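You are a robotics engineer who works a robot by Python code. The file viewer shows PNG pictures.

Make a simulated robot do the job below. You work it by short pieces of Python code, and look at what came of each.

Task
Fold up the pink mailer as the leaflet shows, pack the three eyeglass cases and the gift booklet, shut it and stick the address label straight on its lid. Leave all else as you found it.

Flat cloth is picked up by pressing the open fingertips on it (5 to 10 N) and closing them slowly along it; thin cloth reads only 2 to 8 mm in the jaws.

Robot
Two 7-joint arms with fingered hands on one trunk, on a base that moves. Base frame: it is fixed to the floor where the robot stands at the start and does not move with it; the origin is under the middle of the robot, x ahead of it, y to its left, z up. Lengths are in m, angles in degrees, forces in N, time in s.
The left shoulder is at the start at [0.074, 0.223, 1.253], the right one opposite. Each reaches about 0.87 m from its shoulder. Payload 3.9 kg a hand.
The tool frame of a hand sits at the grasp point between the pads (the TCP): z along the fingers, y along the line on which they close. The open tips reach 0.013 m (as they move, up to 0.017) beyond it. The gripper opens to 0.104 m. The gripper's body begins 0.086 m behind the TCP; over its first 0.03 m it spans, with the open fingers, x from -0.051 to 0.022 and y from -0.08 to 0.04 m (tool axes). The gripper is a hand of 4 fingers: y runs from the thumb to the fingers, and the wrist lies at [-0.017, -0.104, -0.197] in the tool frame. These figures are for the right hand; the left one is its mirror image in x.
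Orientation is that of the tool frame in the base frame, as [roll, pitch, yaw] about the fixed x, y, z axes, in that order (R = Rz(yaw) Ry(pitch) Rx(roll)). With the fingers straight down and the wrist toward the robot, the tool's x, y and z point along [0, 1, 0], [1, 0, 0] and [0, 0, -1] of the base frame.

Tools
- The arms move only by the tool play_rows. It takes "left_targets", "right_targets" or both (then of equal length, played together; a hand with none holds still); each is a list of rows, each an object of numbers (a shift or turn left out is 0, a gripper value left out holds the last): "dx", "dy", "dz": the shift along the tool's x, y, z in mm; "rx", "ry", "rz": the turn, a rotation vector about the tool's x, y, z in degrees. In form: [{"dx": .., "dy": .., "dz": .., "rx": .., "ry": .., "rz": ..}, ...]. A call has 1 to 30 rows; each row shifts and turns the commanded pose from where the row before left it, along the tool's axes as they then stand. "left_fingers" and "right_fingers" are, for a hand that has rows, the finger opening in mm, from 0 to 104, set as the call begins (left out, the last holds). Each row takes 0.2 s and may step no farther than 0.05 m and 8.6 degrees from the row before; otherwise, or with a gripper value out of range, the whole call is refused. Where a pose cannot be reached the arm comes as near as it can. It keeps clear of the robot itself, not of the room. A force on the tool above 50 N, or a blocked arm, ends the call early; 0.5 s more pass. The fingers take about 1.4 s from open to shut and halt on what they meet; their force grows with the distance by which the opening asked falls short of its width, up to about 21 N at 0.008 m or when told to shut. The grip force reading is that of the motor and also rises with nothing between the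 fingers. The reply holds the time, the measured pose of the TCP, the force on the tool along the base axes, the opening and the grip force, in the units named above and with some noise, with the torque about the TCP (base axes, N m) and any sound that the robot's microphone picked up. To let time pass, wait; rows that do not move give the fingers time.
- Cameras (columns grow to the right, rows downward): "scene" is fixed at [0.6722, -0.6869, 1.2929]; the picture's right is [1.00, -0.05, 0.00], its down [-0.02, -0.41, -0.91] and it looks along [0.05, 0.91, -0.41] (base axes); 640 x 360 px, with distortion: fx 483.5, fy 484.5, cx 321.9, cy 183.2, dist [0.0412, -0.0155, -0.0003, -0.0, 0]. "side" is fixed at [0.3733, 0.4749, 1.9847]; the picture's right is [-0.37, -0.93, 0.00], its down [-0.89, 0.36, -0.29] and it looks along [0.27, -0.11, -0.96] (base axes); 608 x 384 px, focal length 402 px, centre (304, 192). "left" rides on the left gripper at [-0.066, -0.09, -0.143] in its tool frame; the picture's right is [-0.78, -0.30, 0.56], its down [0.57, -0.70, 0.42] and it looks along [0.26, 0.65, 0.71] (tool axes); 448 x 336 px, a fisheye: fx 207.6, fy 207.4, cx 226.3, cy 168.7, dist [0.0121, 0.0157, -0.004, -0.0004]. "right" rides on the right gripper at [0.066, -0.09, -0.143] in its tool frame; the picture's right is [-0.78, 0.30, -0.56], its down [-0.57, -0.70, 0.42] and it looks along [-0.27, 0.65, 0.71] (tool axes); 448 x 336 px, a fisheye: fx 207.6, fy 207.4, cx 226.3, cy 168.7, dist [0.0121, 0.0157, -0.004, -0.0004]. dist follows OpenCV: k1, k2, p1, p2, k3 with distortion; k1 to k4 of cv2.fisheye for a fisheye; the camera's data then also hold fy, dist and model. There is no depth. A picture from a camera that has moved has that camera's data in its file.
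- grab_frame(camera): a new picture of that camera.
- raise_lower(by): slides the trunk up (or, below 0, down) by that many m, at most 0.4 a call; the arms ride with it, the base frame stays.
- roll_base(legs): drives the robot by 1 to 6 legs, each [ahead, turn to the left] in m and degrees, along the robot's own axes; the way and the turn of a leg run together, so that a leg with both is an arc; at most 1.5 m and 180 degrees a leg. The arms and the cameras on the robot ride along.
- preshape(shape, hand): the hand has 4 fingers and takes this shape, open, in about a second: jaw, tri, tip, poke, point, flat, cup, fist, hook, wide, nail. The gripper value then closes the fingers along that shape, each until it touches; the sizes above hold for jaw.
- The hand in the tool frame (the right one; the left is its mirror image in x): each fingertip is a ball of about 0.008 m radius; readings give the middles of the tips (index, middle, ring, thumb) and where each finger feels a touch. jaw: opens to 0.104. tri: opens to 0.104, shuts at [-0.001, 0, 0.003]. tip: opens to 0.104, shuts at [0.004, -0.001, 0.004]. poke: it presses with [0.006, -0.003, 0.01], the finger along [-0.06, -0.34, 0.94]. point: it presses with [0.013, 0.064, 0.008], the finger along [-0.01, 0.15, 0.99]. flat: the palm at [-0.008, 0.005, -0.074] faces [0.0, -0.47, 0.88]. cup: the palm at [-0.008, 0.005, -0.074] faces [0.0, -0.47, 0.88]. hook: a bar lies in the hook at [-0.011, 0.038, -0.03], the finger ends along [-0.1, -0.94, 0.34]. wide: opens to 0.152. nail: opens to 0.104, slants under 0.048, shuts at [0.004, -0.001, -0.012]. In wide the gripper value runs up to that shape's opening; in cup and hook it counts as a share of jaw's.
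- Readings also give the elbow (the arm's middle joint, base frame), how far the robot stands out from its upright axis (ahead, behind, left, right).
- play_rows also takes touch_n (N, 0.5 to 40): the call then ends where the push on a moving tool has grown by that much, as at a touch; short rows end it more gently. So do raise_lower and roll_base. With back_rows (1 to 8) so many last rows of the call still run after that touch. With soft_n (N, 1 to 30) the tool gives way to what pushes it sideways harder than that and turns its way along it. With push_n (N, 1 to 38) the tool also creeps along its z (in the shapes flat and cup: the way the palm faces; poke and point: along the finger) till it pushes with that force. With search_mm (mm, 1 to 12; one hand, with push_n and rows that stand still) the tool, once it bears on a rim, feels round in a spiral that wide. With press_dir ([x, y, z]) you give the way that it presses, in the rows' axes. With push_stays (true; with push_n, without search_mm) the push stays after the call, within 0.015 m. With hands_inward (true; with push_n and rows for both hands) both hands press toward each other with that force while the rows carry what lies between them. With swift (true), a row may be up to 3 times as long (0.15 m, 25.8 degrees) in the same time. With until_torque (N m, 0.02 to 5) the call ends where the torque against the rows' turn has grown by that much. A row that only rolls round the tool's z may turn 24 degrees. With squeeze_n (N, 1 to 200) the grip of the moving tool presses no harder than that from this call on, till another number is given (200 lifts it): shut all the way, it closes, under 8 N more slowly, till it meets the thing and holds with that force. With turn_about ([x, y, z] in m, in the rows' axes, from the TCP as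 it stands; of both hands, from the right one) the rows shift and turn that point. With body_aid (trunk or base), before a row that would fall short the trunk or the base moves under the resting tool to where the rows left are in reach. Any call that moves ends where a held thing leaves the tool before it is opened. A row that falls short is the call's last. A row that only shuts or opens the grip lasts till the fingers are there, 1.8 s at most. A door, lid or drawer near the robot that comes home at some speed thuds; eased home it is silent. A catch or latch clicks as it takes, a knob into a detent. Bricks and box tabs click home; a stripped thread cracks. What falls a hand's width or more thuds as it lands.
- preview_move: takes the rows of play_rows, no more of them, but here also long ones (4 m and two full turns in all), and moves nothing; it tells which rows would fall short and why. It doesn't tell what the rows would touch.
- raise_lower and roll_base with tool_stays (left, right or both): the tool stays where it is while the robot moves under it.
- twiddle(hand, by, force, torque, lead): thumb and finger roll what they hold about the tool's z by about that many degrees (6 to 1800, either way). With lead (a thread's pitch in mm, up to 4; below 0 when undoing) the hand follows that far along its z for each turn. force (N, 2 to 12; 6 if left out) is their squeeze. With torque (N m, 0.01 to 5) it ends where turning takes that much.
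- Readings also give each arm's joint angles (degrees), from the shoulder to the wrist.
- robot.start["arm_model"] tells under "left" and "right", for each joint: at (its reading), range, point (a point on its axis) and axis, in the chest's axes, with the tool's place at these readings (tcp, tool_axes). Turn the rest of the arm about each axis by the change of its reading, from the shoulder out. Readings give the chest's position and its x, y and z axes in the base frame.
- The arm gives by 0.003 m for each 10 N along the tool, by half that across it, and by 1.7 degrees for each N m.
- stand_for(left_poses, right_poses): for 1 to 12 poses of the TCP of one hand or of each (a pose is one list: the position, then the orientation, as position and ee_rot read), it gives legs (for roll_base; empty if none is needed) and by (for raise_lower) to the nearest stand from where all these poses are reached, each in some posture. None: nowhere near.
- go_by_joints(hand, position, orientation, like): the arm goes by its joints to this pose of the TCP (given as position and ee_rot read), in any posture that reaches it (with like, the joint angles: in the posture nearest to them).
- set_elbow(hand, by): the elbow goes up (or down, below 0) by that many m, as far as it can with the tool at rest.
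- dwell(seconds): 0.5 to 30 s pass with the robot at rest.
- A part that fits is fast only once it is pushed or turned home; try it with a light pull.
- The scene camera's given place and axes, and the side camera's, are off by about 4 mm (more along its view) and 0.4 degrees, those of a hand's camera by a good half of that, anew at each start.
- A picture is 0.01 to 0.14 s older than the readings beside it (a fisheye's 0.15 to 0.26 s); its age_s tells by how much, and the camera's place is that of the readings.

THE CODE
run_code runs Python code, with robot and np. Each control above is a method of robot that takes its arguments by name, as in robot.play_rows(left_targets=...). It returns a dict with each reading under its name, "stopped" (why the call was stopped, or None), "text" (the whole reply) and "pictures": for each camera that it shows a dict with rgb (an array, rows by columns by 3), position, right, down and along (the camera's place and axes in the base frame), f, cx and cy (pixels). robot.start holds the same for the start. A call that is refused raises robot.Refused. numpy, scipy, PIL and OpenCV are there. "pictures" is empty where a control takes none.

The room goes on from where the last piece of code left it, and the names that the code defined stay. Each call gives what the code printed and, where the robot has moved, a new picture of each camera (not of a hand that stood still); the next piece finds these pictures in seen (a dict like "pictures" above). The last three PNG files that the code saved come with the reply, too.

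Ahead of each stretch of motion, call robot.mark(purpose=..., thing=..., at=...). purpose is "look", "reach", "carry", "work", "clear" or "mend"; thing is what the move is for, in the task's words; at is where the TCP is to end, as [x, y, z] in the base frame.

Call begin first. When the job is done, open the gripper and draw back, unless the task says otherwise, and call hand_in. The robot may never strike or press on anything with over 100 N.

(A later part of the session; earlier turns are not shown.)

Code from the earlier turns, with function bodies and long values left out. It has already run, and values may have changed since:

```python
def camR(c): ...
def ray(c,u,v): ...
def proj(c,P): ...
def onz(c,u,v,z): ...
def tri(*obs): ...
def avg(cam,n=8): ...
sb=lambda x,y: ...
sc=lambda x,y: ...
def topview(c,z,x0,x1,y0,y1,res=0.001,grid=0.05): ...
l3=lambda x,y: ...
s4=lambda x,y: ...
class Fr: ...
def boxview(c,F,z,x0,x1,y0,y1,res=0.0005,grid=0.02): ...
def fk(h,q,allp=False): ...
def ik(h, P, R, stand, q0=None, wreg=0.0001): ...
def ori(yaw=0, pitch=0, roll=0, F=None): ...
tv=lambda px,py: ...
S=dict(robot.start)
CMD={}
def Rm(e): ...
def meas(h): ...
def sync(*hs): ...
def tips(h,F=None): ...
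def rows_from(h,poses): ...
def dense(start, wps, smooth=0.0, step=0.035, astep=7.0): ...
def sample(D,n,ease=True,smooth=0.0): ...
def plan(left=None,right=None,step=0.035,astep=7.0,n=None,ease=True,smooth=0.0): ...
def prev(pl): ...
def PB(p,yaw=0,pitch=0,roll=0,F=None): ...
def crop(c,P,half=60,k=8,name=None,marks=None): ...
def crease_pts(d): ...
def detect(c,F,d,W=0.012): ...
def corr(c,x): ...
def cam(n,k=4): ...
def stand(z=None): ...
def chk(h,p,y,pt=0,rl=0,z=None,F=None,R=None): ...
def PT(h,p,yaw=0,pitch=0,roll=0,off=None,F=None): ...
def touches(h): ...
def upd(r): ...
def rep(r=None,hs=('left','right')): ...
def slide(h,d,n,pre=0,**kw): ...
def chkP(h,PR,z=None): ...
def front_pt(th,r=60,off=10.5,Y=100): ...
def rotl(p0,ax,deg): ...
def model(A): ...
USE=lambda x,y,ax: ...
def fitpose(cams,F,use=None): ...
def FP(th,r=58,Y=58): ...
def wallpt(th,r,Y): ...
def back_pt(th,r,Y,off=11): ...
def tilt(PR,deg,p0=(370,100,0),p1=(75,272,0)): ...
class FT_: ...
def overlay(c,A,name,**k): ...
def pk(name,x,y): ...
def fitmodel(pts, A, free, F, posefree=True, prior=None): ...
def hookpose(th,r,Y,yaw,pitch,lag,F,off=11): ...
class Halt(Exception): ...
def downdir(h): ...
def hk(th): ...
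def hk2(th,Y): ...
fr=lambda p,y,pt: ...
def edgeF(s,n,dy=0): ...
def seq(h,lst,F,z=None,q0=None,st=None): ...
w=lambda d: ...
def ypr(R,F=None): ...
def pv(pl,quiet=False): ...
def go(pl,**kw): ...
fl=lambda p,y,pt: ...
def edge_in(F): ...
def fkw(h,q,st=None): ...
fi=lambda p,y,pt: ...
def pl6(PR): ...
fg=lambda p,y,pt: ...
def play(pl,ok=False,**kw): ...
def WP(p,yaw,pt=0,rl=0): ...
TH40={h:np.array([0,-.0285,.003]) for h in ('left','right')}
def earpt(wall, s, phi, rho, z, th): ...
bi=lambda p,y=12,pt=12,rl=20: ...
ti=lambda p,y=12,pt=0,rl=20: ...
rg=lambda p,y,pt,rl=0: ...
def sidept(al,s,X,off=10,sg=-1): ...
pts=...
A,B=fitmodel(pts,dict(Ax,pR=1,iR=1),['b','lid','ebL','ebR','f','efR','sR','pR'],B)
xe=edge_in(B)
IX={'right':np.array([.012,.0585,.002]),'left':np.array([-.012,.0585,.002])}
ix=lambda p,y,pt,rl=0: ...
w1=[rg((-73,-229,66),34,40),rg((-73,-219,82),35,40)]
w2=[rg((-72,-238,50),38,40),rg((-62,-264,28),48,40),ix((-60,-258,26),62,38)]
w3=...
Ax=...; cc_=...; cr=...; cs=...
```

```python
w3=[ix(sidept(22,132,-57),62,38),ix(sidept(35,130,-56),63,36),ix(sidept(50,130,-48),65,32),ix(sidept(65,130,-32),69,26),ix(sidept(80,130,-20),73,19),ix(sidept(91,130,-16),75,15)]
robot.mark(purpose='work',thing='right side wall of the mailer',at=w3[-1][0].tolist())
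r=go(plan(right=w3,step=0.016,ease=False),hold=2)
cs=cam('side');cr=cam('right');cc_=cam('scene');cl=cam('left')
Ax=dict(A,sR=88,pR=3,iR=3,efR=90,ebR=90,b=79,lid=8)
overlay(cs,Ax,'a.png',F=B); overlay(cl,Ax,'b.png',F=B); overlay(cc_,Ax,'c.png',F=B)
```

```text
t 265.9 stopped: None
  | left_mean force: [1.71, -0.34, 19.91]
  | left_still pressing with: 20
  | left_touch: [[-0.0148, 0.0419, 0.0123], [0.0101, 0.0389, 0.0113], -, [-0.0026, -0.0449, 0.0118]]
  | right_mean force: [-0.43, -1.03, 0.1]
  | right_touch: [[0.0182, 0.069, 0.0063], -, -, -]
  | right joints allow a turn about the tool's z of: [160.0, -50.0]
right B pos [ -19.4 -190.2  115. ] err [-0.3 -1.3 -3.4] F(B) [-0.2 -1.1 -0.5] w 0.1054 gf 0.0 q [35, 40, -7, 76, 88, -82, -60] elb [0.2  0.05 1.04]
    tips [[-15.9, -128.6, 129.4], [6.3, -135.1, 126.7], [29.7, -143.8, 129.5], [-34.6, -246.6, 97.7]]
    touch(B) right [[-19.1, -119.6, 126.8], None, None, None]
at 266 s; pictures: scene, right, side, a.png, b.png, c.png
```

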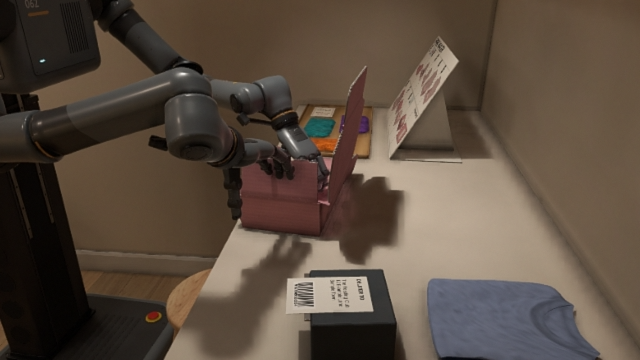

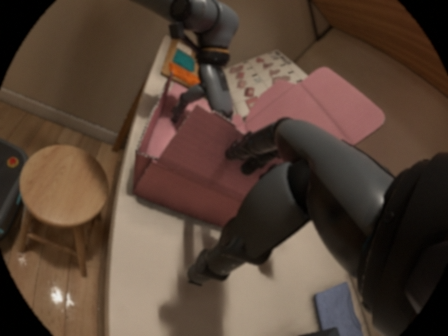

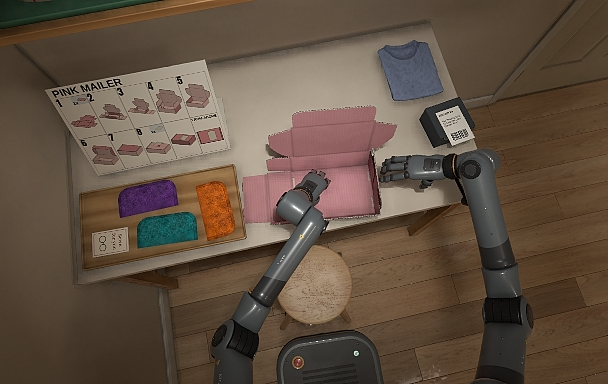

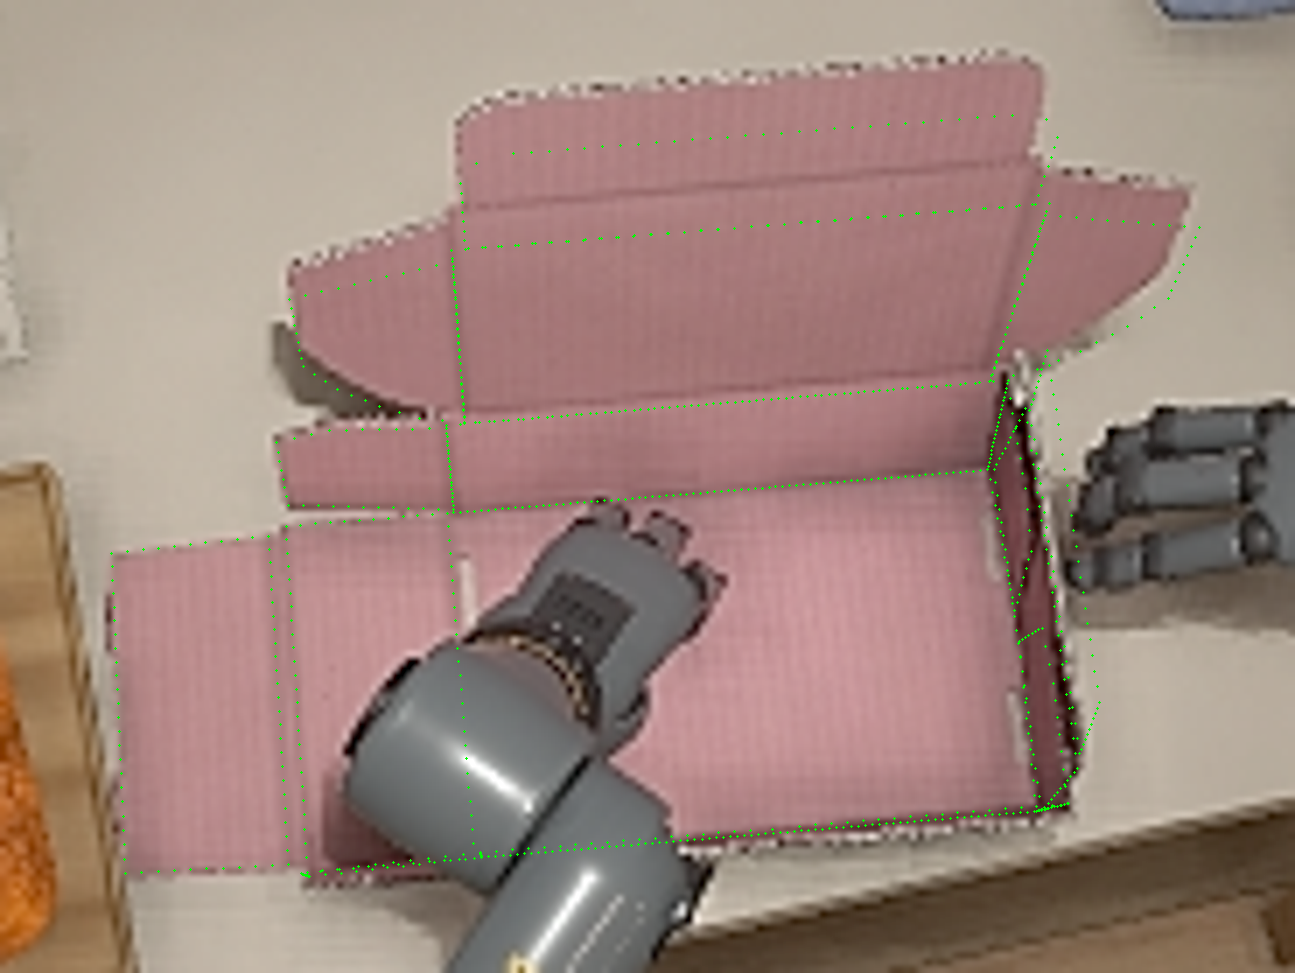

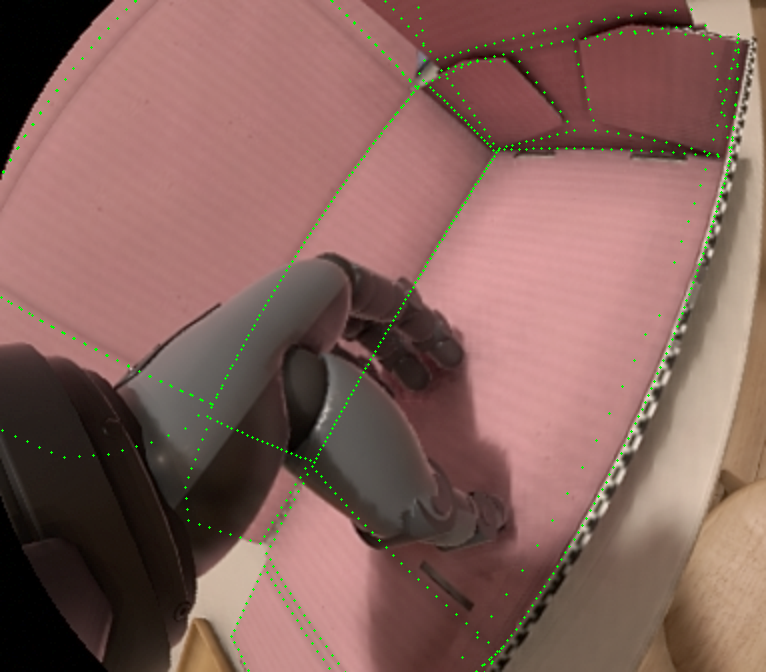

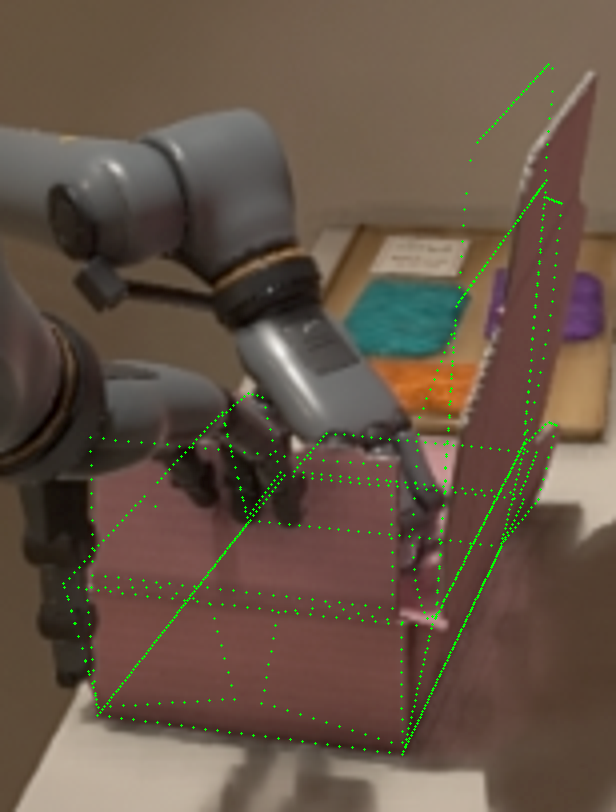

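```python
def rollpt(be,a,X,off=10,sg=-1,H=(121,74)):
    b=np.radians(be); return (X,sg*(H[0]-a*np.sin(b)+off*np.cos(b)),H[1]+a*np.cos(b)+off*np.sin(b))
w=[ix(rollpt(be,a,-16),y,pt) for be,a,y,pt in [(15,56,76,15),(30,55,77,15),(45,55,78,14),(60,55,79,13)]]
robot.mark(purpose='work',thing='right inner panel of the mailer',at=w[-1][0].tolist())
r=go(plan(right=w,step=0.01,ease=False),hold=2)
cs=cam('side');cr=cam('right');cc_=cam('scene');cl=cam('left')
Ax=dict(A,sR=95,pR=28,iR=28,efR=100,ebR=100,b=74,f=74,lid=8)
overlay(cs,Ax,'a.png',F=B); overlay(cl,Ax,'b.png',F=B); overlay(cr,Ax,'c.png',F=B)
```

```text
t 267.7 stopped: None
  | left_mean force: [1.84, -0.37, 19.9]
  | left_still pressing with: 20
  | left_touch: [[-0.0148, 0.0408, 0.0114], [0.0102, 0.0393, 0.0121], -, [-0.0037, -0.0456, 0.0117]]
  | right_mean force: [-0.39, -2.31, 1.79]
  | right_touch: [-, [-0.0065, 0.0607, 0.0132], -, -]
  | right joints allow a turn about the tool's z of: [220.0, -50.0]
right B pos [ -16.  -137.2   98.6] err [-0.8 -0.2 -0.3] F(B) [-0.1 -2.3  2. ] w 0.1056 gf 0.1 q [38, 36, -12, 75, 85, -81, -60] elb [0.22 0.07 1.03]
    tips [[-16.6, -77.3, 109.7], [5.9, -83.1, 107.8], [29.7, -86.9, 111.4], [-27.0, -195.1, 83.1]]
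    touch(B) right [None, [2.3, -77.5, 99.8], None, None]
at 268 s; pictures: scene, right, side, a.png, b.png, c.png
```

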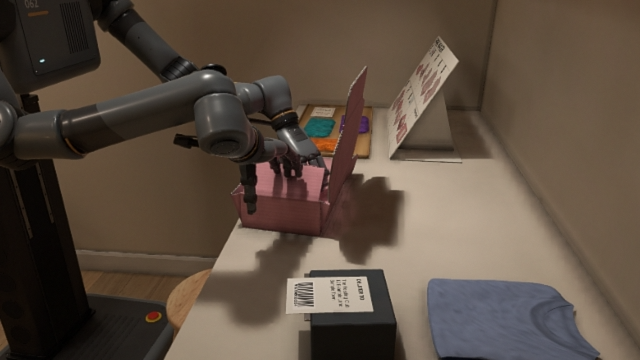

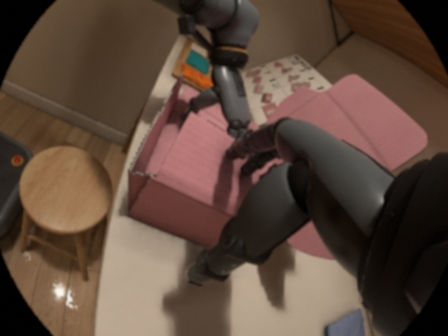

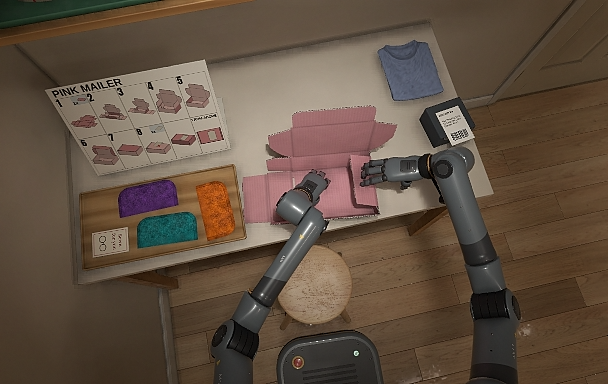

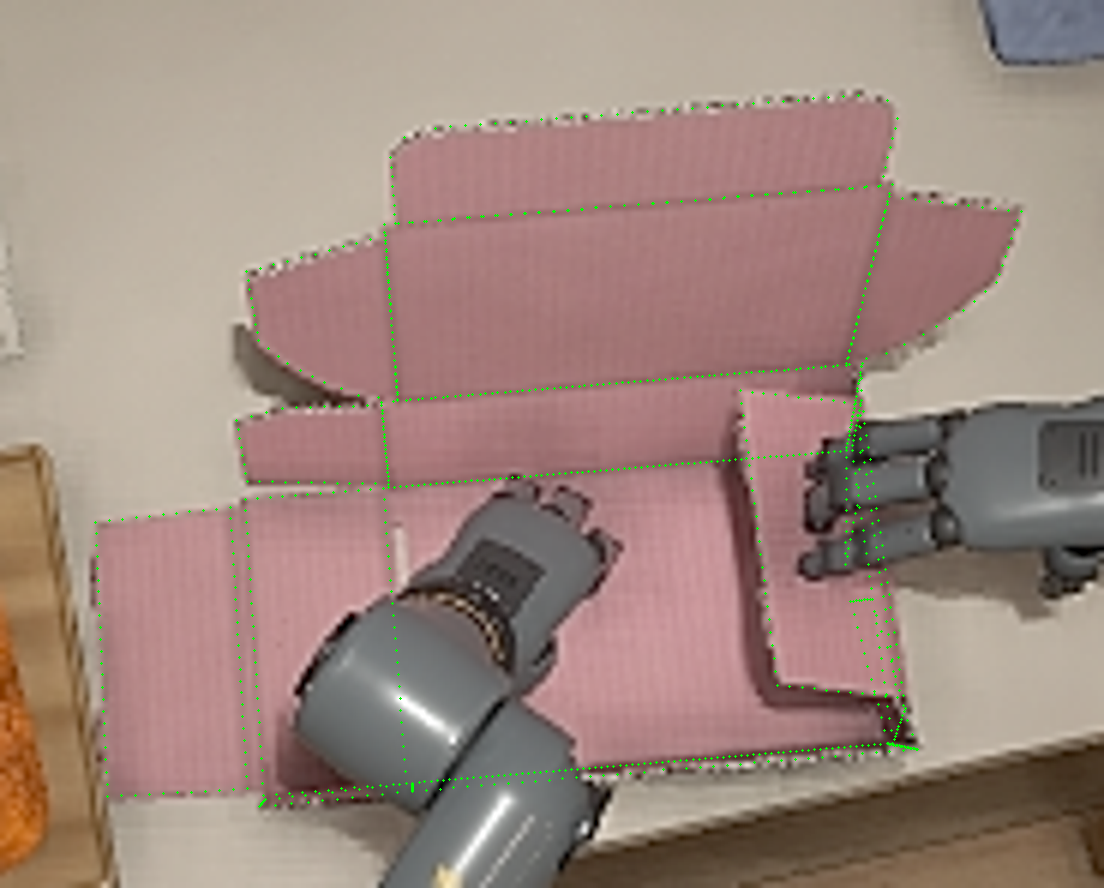

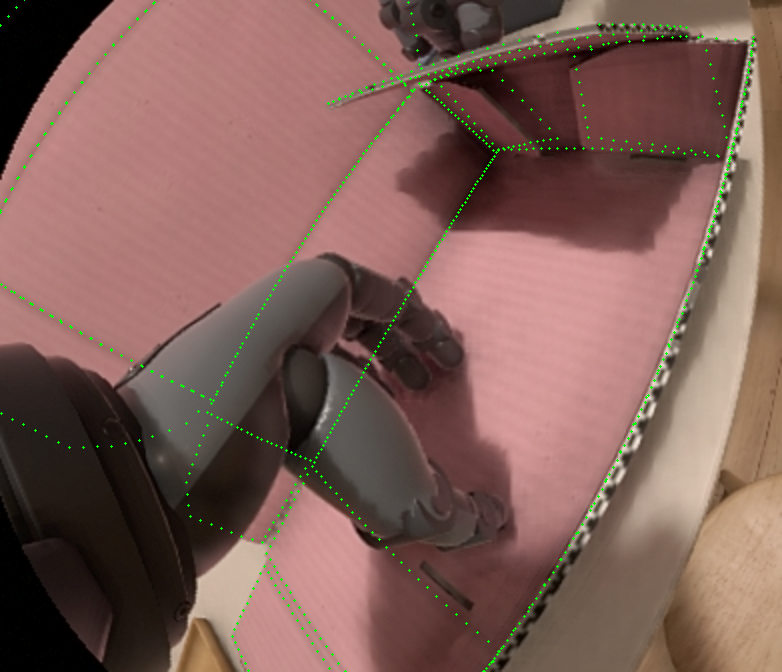

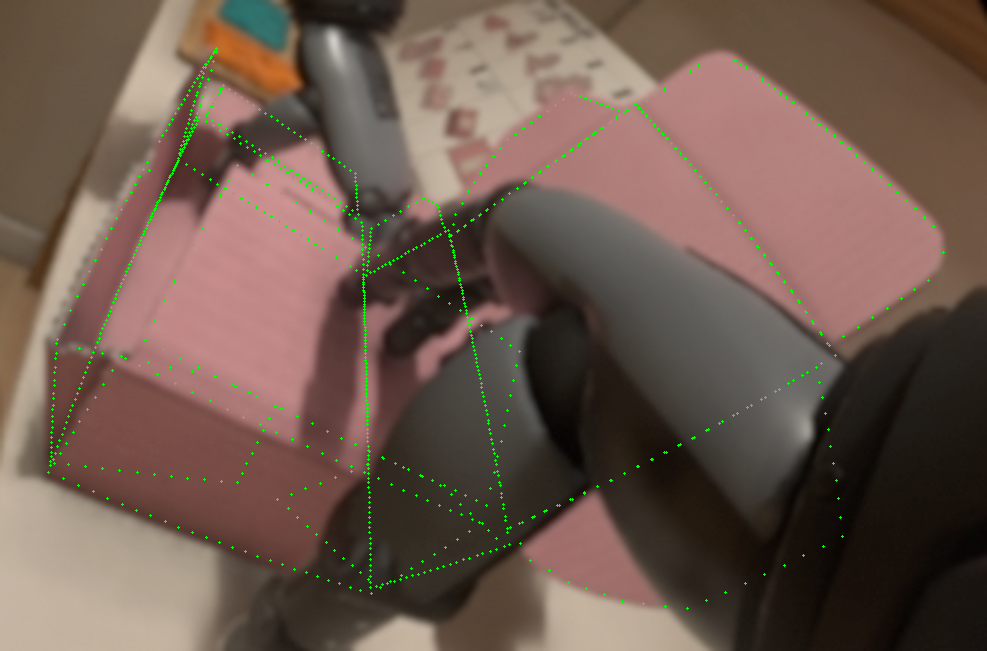

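```python
w=[ix(rollpt(be,a,-16,H=(120,73)),y,pt) for be,a,y,pt in [(75,54,80,12),(90,53,81,10),(105,53,82,8)]]
robot.mark(purpose='work',thing='right inner panel of the mailer',at=w[-1][0].tolist())
r=go(plan(right=w,step=0.01,ease=False),hold=2)
cs=cam('side');cr=cam('right');cc_=cam('scene');cl=cam('left')
Ax=dict(A,sR=93,pR=50,iR=50,efR=100,ebR=110,b=80,f=80,lid=8)
overlay(cs,Ax,'a.png',F=B); crop(cl,B.w(np.array([0,-.1,.04])),half=110,k=5,name='b.png'); overlay(cr,Ax,'c.png',F=B)
```

```text
t 269.4 stopped: None
  | left_mean force: [4.24, -1.31, 18.33]
  | left_still pressing with: 20
  | left_touch: [[-0.0153, 0.041, 0.0118], [0.0079, 0.0399, 0.0128], -, [-0.0003, -0.0435, 0.0119]]
  | right_mean force: [-8.21, -13.14, 30.68]
  | right_touch: [[0.0127, 0.0583, 0.008], [-0.0072, 0.0706, 0.0113], -, -]
  | right joints allow a turn about the tool's z of: [210.0, -30.0]
right B pos [ -11.2 -128.3   79.6] err [ 1.  -2.8 16.8] F(B) [ -2.3 -12.   25.1] w 0.1057 gf 0.1 q [40, 34, -15, 69, 84, -80, -65] elb [0.24 0.08 1.04]
    tips [[-14.7, -68.4, 89.1], [9.1, -63.9, 90.9], [31.9, -75.6, 91.9], [-19.4, -187.0, 65.5]]
    touch(B) right [[-15.3, -68.3, 83.5], [6.2, -58.7, 83.4], None, None]
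at 269 s; pictures: scene, right, left, side, a.png, b.png, c.png
```

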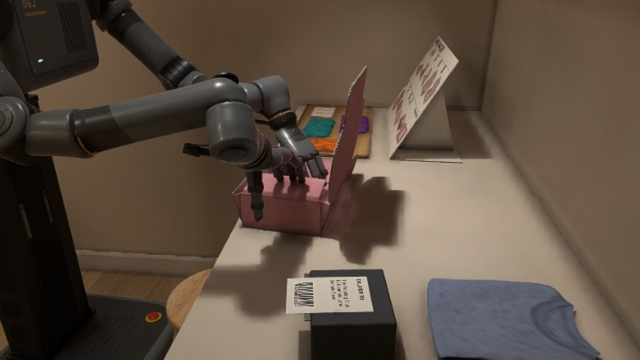

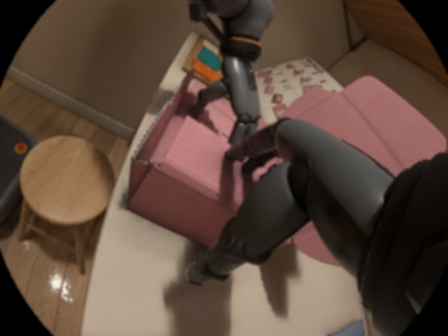

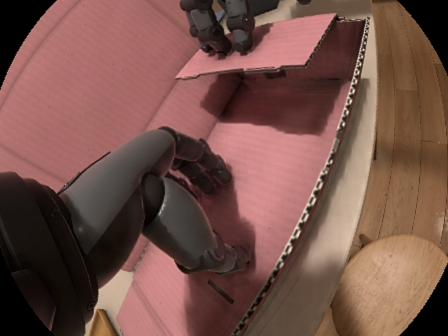

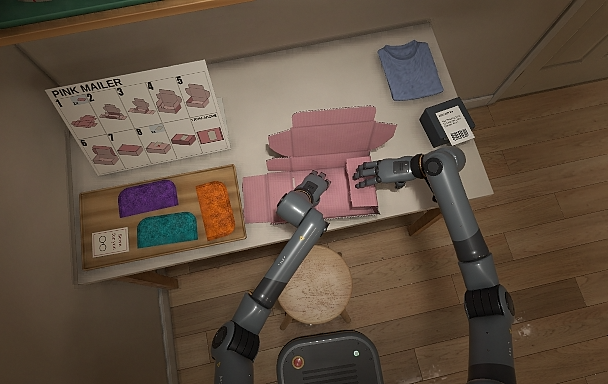

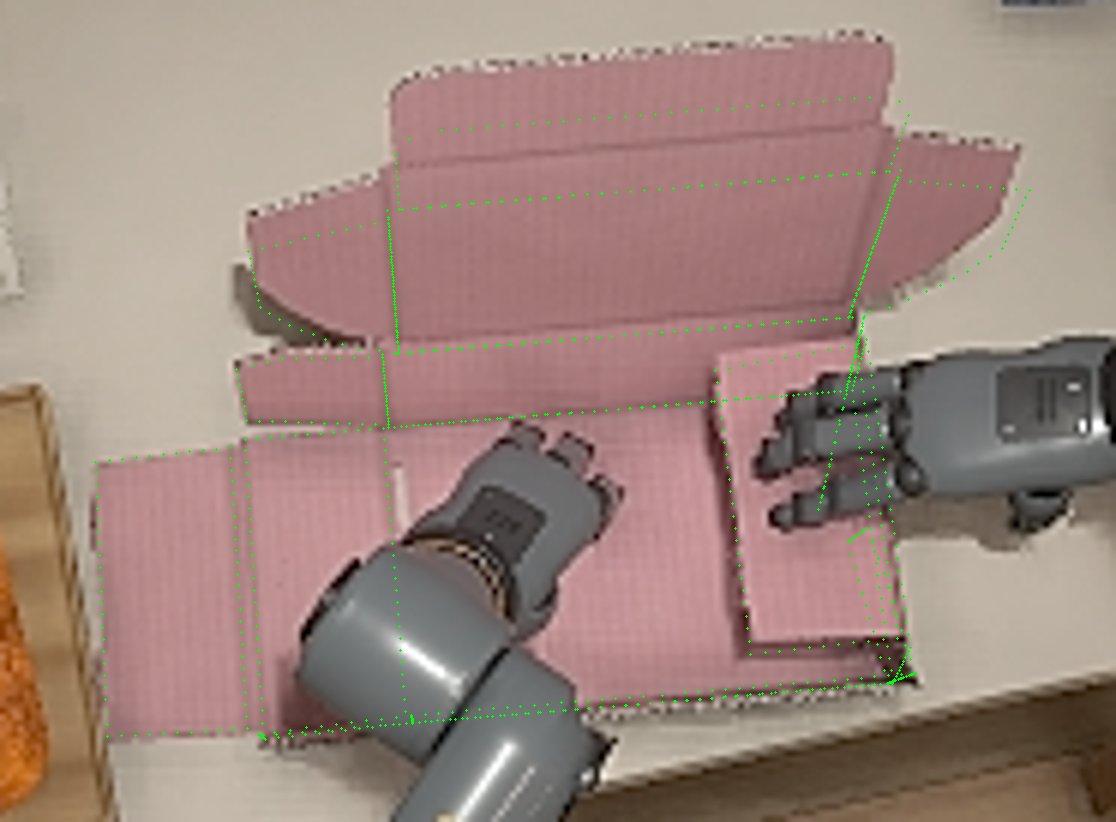

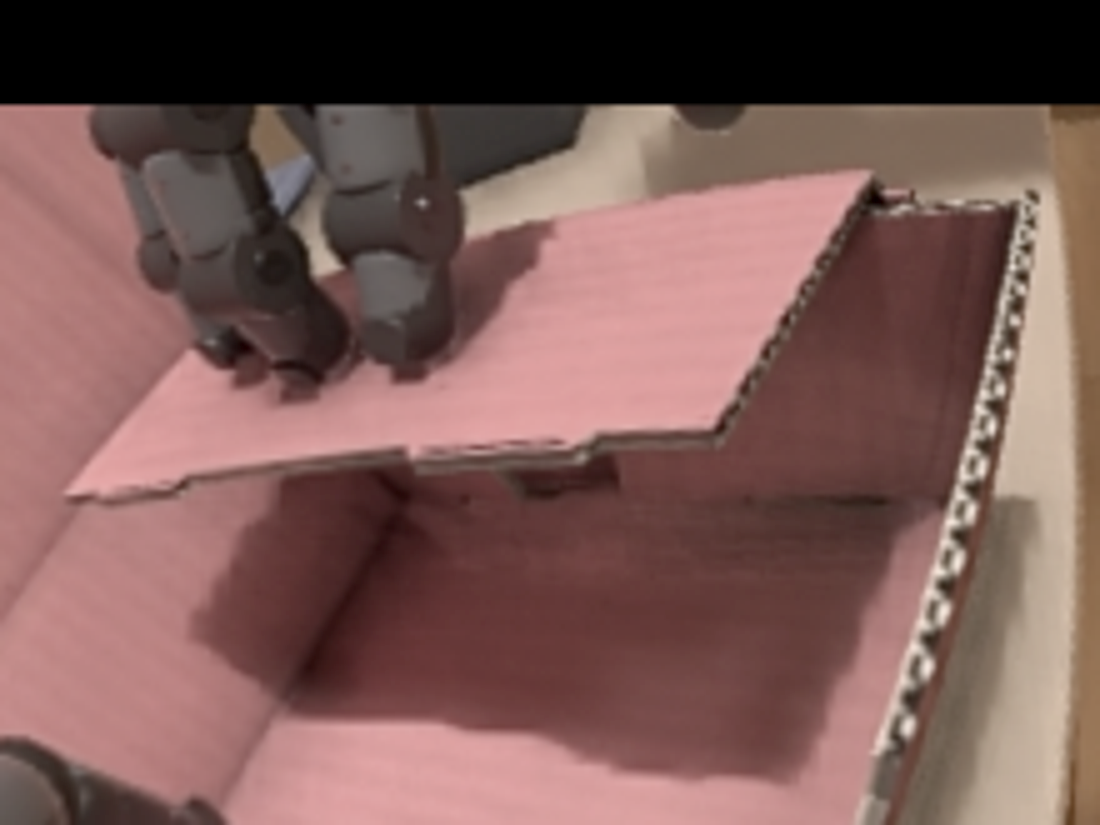

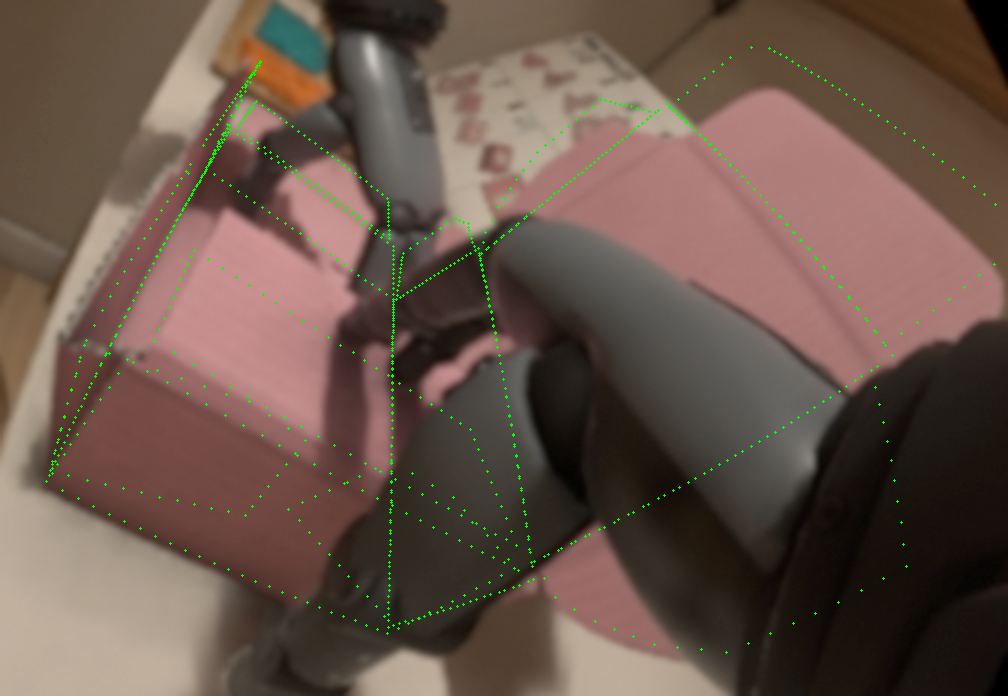

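```python
robot.mark(purpose='mend',thing='right inner panel of the mailer',at=(CMD['right'][0]+[0,0,0.013]).tolist())
r=slide('right',(0,-4,13),2,hold=3); rep(None,('left',))
cs=cam('side');cr=cam('right');cc_=cam('scene');cl=cam('left')
Ax=dict(A,sR=92,pR=41,iR=41,efR=100,ebR=110,b=74,f=74,lid=8)
overlay(cs,Ax,'a.png',F=B); overlay(cl,Ax,'b.png',F=B); overlay(cc_,Ax,'c.png',F=B)
```

```text
t 271.0 stopped: None
  | left_mean force: [0.68, -1.76, 20.75]
  | left_still pressing with: 20
  | left_touch: [[-0.0149, 0.0409, 0.0122], [0.0101, 0.0378, 0.0123], -, [-0.0015, -0.0442, 0.0125]]
  | right_mean force: [1.91, 1.76, 11.86]
  | right_touch: [[0.0118, 0.0563, 0.0099], [-0.0068, 0.0669, 0.0112], -, -]
  | right joints allow a turn about the tool's z of: [210.0, -40.0]
right B pos [ -10.  -125.8   85.3] err [2.2 3.7 9.5] F(B) [ 2.4  4.2 12.6] w 0.108 gf 0.0 q [41, 34, -16, 70, 83, -82, -63] elb [0.24 0.08 1.04]
    tips [[-14.5, -67.9, 92.3], [9.6, -65.8, 93.2], [33.0, -72.5, 95.1], [-18.1, -185.0, 73.3]]
    touch(B) right [[-13.7, -67.6, 85.1], [6.2, -59.6, 86.0], None, None]
left B pos [-13.1  51.   14.9] err [ 1.4 -2.   0.2] F(B) [ 0.4 -0.8 20.4] w 0.0605 gf 0.0 q [40, 11, -38, 73, 29, -60, 8] elb [0.37 0.65 0.99]
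    tips [[14.1, 21.2, 10.6], [25.6, 38.6, 12.0], [39.0, 56.6, 15.3], [-44.8, 73.6, 12.9]]
    touch(B) left [[12.9, 16.0, 2.8], [24.1, 38.6, 2.8], None, [-50.8, 74.1, 2.2]]
at 271 s; pictures: scene, right, side, a.png, b.png, c.png
```

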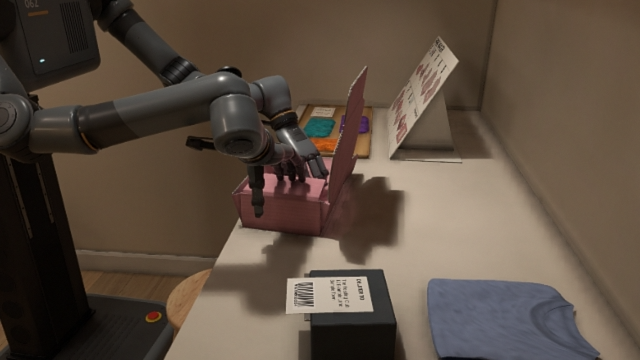

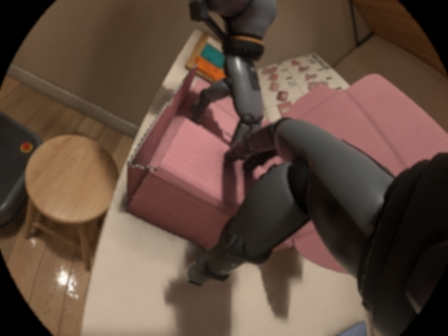

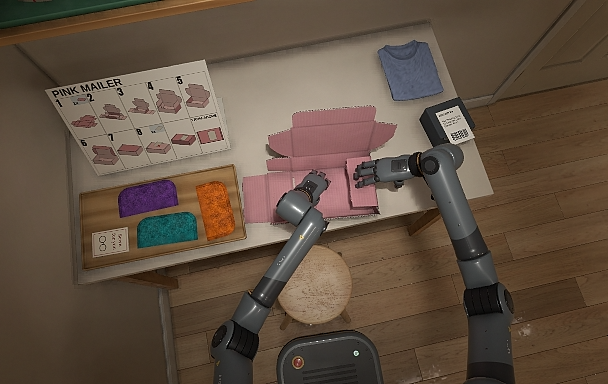

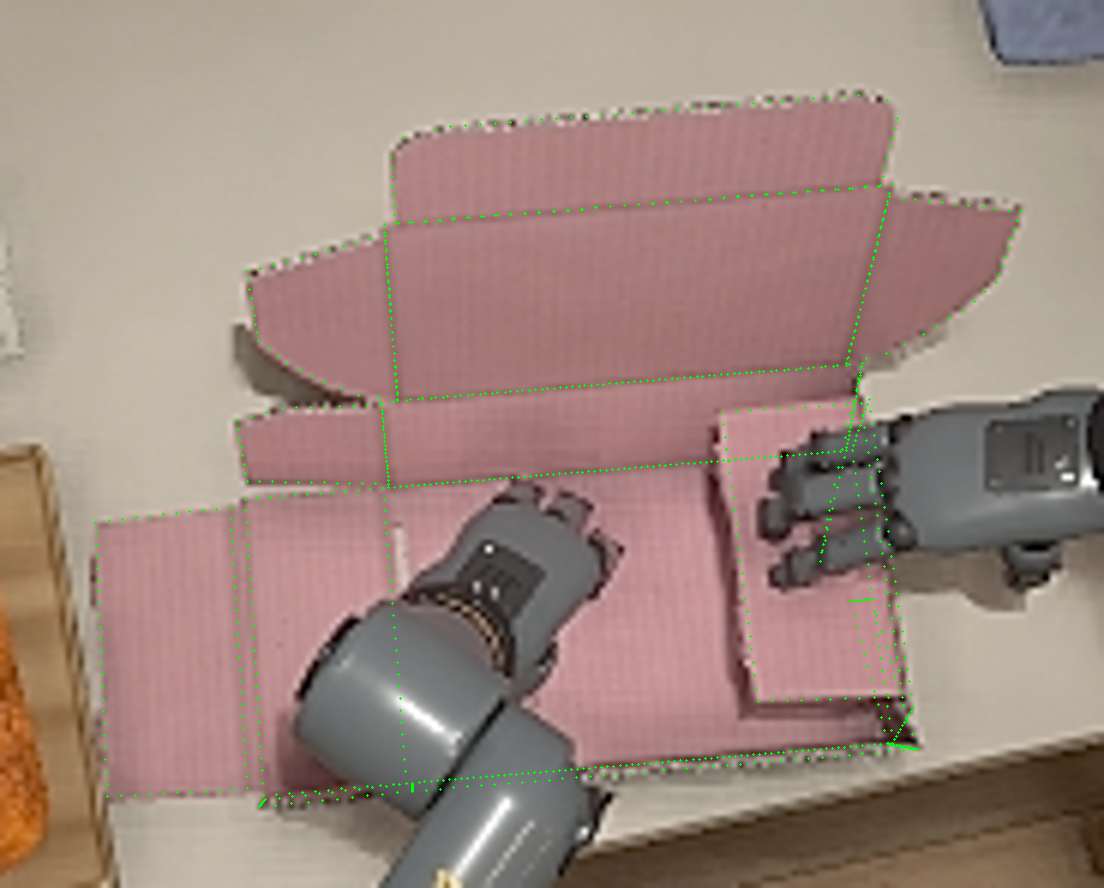

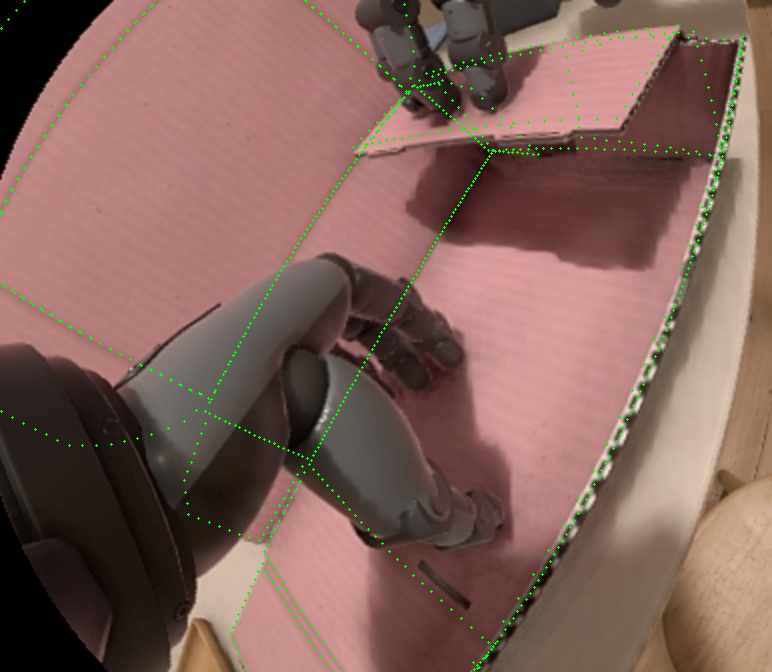

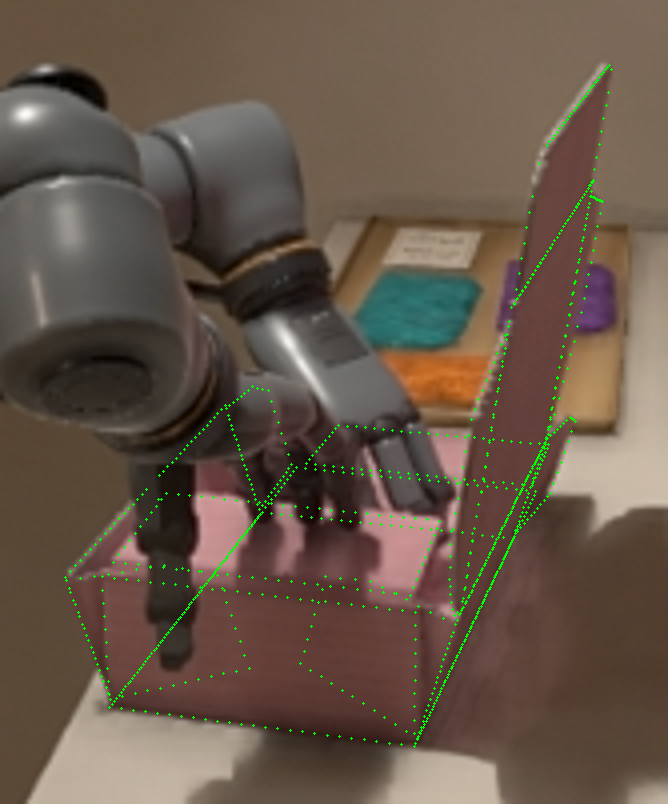

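```python
A=dict(Ax)
tl_=lambda p,y=-12,pt=0,rl=-20: PT('left',p,y,pt,rl,TH40['left'])
sync('left'); P0,R0_=CMD['left']; CMD['left']=(P0+[0,0,-0.013],R0_)
w1=[(P0+[0,0,0.04],R0_),tl_((-55,115,105),-22,0,-8),tl_((-112,180,90),-12,0,-18),tl_((-114,178,42))]
w2=[tl_(earpt(-1,1,ph,rho,42,74),-12,pt) for ph,rho,pt in [(0,56,0),(15,55,0),(30,54,0),(45,53,0),(60,52,-2),(75,52,-4),(90,52,-5),(105,52,-5),(117,52,-5),(126,53,-5)]]
if pv(plan(left=w1+w2,step=0.03)):
    robot.mark(purpose='reach',thing='front left ear of the mailer',at=w1[-1][0].tolist())
    pl=plan(left=w1,smooth=0.5,step=0.028)
    r=play({'left':pl['left'][:3]},lf=66,show=False)
    r=play({'left':pl['left'][3:]},lf=40); rep(None,('right',))
    cs=cam('side');cl=cam('left')
    overlay(cs,A,'a.png',F=B); overlay(cl,A,'b.png',F=B)
```

```text
15 rows; every row is in reach
t 275.2 stopped: None
  | right_touch: [[0.0134, 0.0509, 0.0106], [-0.0066, 0.0621, 0.013], -, -]
  | left joints allow a turn about the tool's z of: [120.0, -100.0]
left B pos [-86.7 177.2  42.1] err [-0.8  4.1 -2.7] F(B) [-0.7  0.2 -0.3] w 0.0393 gf 0.2 q [17, 22, -19, 102, 36, -69, 20] elb [0.3  0.75 0.94]
    tips [[-62.4, 161.8, 41.0], [-59.2, 180.2, 34.4], [-53.2, 200.3, 31.1], [-115.5, 182.5, 38.8]]
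right B pos [ -10.  -124.2   84.5] err [2.3 5.3 8.7] F(B) [-1.6  3.6 16.7] w 0.0936 gf 0.0 q [41, 34, -16, 70, 84, -82, -64] elb [0.24 0.08 1.04]
    tips [[-14.0, -73.2, 89.1], [8.9, -67.5, 91.5], [32.8, -70.8, 94.4], [-17.7, -183.4, 72.1]]
    touch(B) right [[-16.2, -70.9, 83.0], [5.1, -62.3, 82.9], None, None]
at 277 s; pictures: scene, right, left, side, a.png, b.png
```

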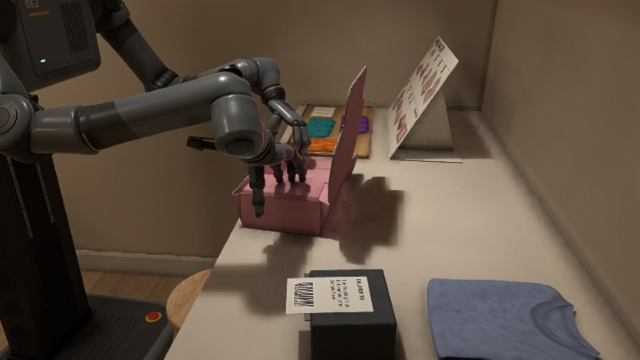

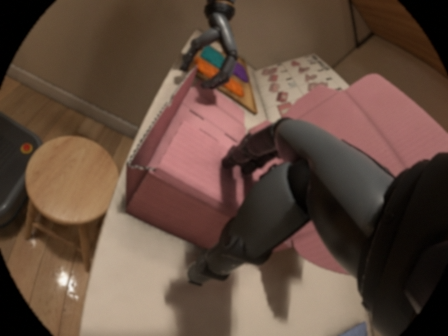

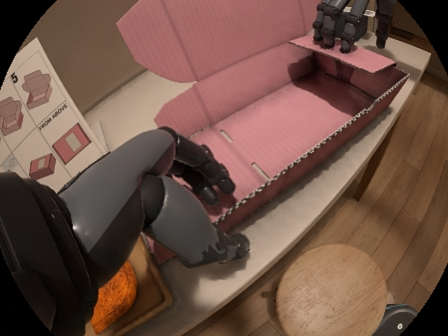

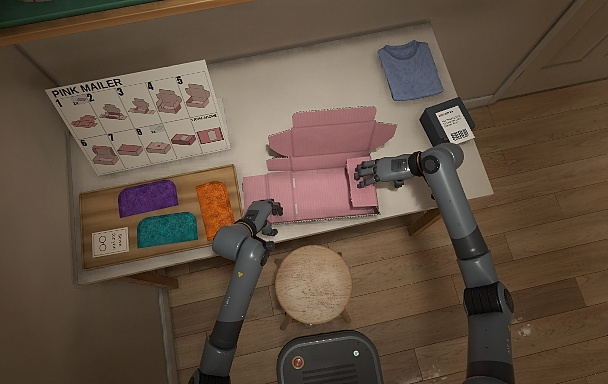

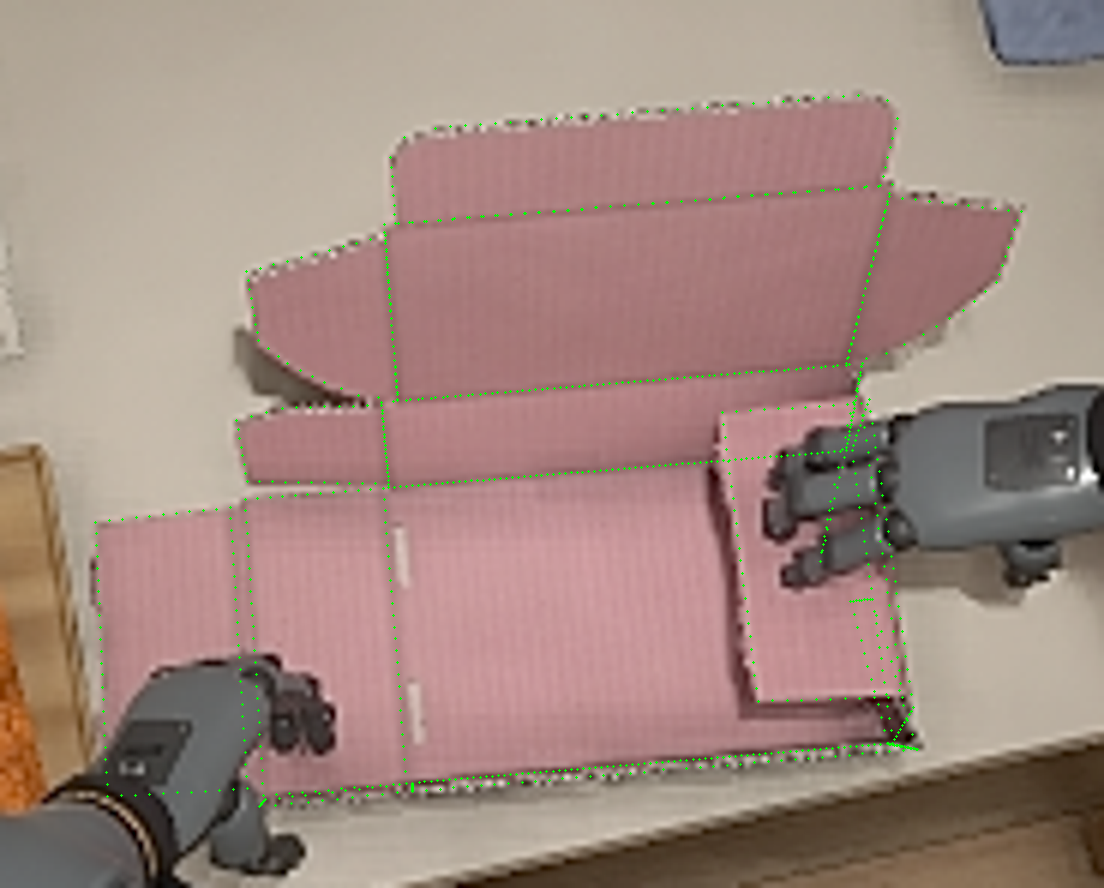

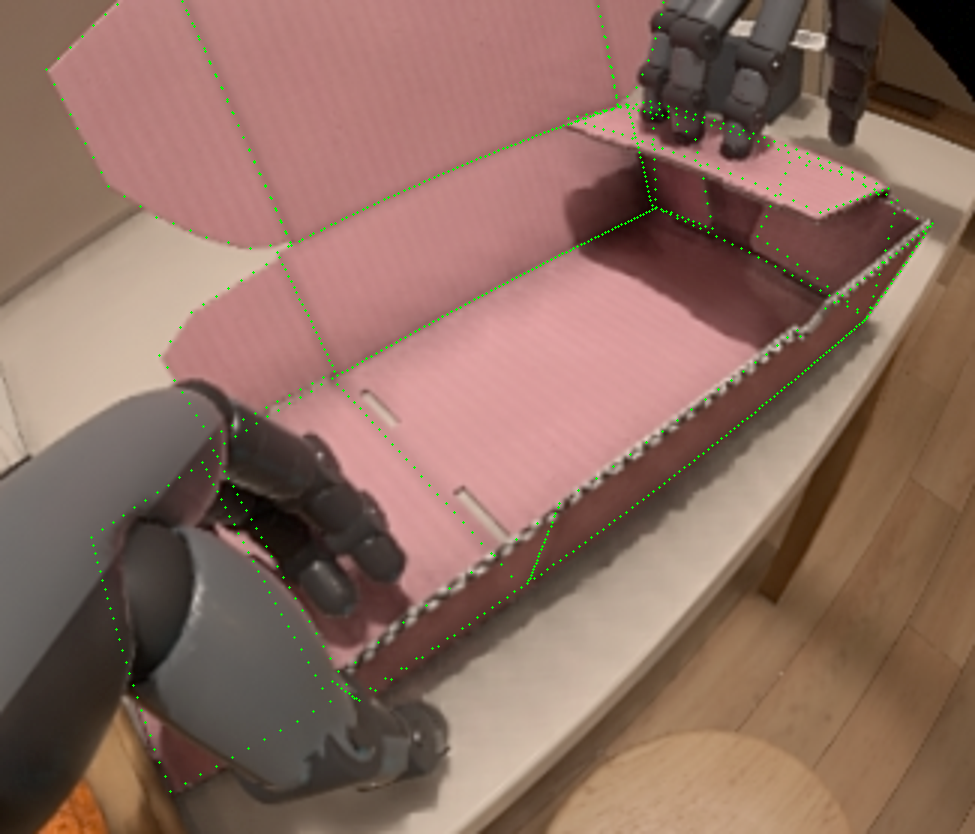

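```python
sync('left')
robot.mark(purpose='work',thing='front left ear of the mailer',at=w2[-1][0].tolist())
r=go(plan(left=w2,step=0.014,ease=False),hold=2)
cl=cam('left'); overlay(cl,dict(A,efL=135),'a.png',F=B)
I20={'left':np.array([-.008,.018,.0045]),'right':np.array([.008,.018,.0045])}
bl=lambda p,y=-12,pt=12,rl=-20: PT('left',p,y,pt,rl,I20['left'])
w1=[tl_(earpt(-1,1,ph,52,42,74),-12,-4) for ph in (105,80,60)]+[bl((45,205,46),-14,6),bl((100,222,46),-16,10),bl((128,208,45),-14,12),bl((128,178,44))]
robot.mark(purpose='reach',thing='back left ear of the mailer',at=w1[-1][0].tolist())
r=go(plan(left=w1,step=0.024,smooth=0.4),lf=20); print(np.array(S['left_fingertips'])); rep(None,('right',))
cs=cam('side');cl=cam('left')
overlay(cs,dict(A,efL=76),'b.png',F=B); overlay(cl,dict(A,efL=76),'c.png',F=B)
```

```text
t 280.2 stopped: None
  | left_mean force: [1.03, 0.63, 0.17]
  | left_touch: [-, -, -, [-0.0043, -0.0306, 0.013]]
  | right_mean force: [-0.98, 1.87, 15.46]
  | right_touch: [[0.0118, 0.0516, 0.0097], [-0.0076, 0.0634, 0.012], -, -]
  | left joints allow a turn about the tool's z of: [60.0, -90.0]
left B pos [-21.2  81.7  41.8] err [-1.1 -1.4 -0.7] F(B) [ 1.3  0.6 -0.1] w 0.0387 gf 0.0 q [36, 12, -26, 79, 33, -68, 24] elb [0.36 0.67 0.98]
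    tips [[2.5, 65.6, 38.6], [5.7, 84.1, 32.2], [12.1, 104.1, 28.9], [-48.4, 85.7, 41.8]]
    touch(B) left [None, None, None, [-53.7, 80.8, 33.6]]
t 285.0 stopped: None
  | right_touch: [[0.0129, 0.0532, 0.0098], [-0.0083, 0.0634, 0.0116], -, -]
  | left joints allow a turn about the tool's z of: [10.0, -70.0]
left B pos [111.3 187.1  41. ] err [-0.1 -2.3 -0.9] F(B) [-1.2 -0.1  0.6] w 0.0189 gf 0.0 q [50, 14, -17, 46, 47, -42, 1] elb [0.42 0.65 1.04]
    tips [[127.8, 176.2, 43.7], [131.5, 193.1, 36.8], [134.8, 213.8, 33.8], [94.2, 188.4, 35.2]]
[[-0.0077  0.018   0.0038]
 [ 0.0109  0.018   0.0043]
 [ 0.0316  0.0178 -0.0002]
 [-0.0002 -0.0179  0.0026]]
right B pos [  -8.9 -126.3   83.8] err [3.3 3.2 8. ] F(B) [-2.1  0.2 15.1] w 0.094 gf 0.2 q [41, 34, -16, 70, 84, -82, -64] elb [0.24 0.08 1.04]
    tips [[-14.6, -72.2, 88.2], [10.8, -69.7, 90.9], [33.9, -72.8, 93.4], [-16.7, -185.5, 71.7]]
    touch(B) right [[-14.4, -71.0, 83.2], [8.0, -63.6, 83.5], None, None]
at 287 s; pictures: scene, left, side, a.png, b.png, c.png
```

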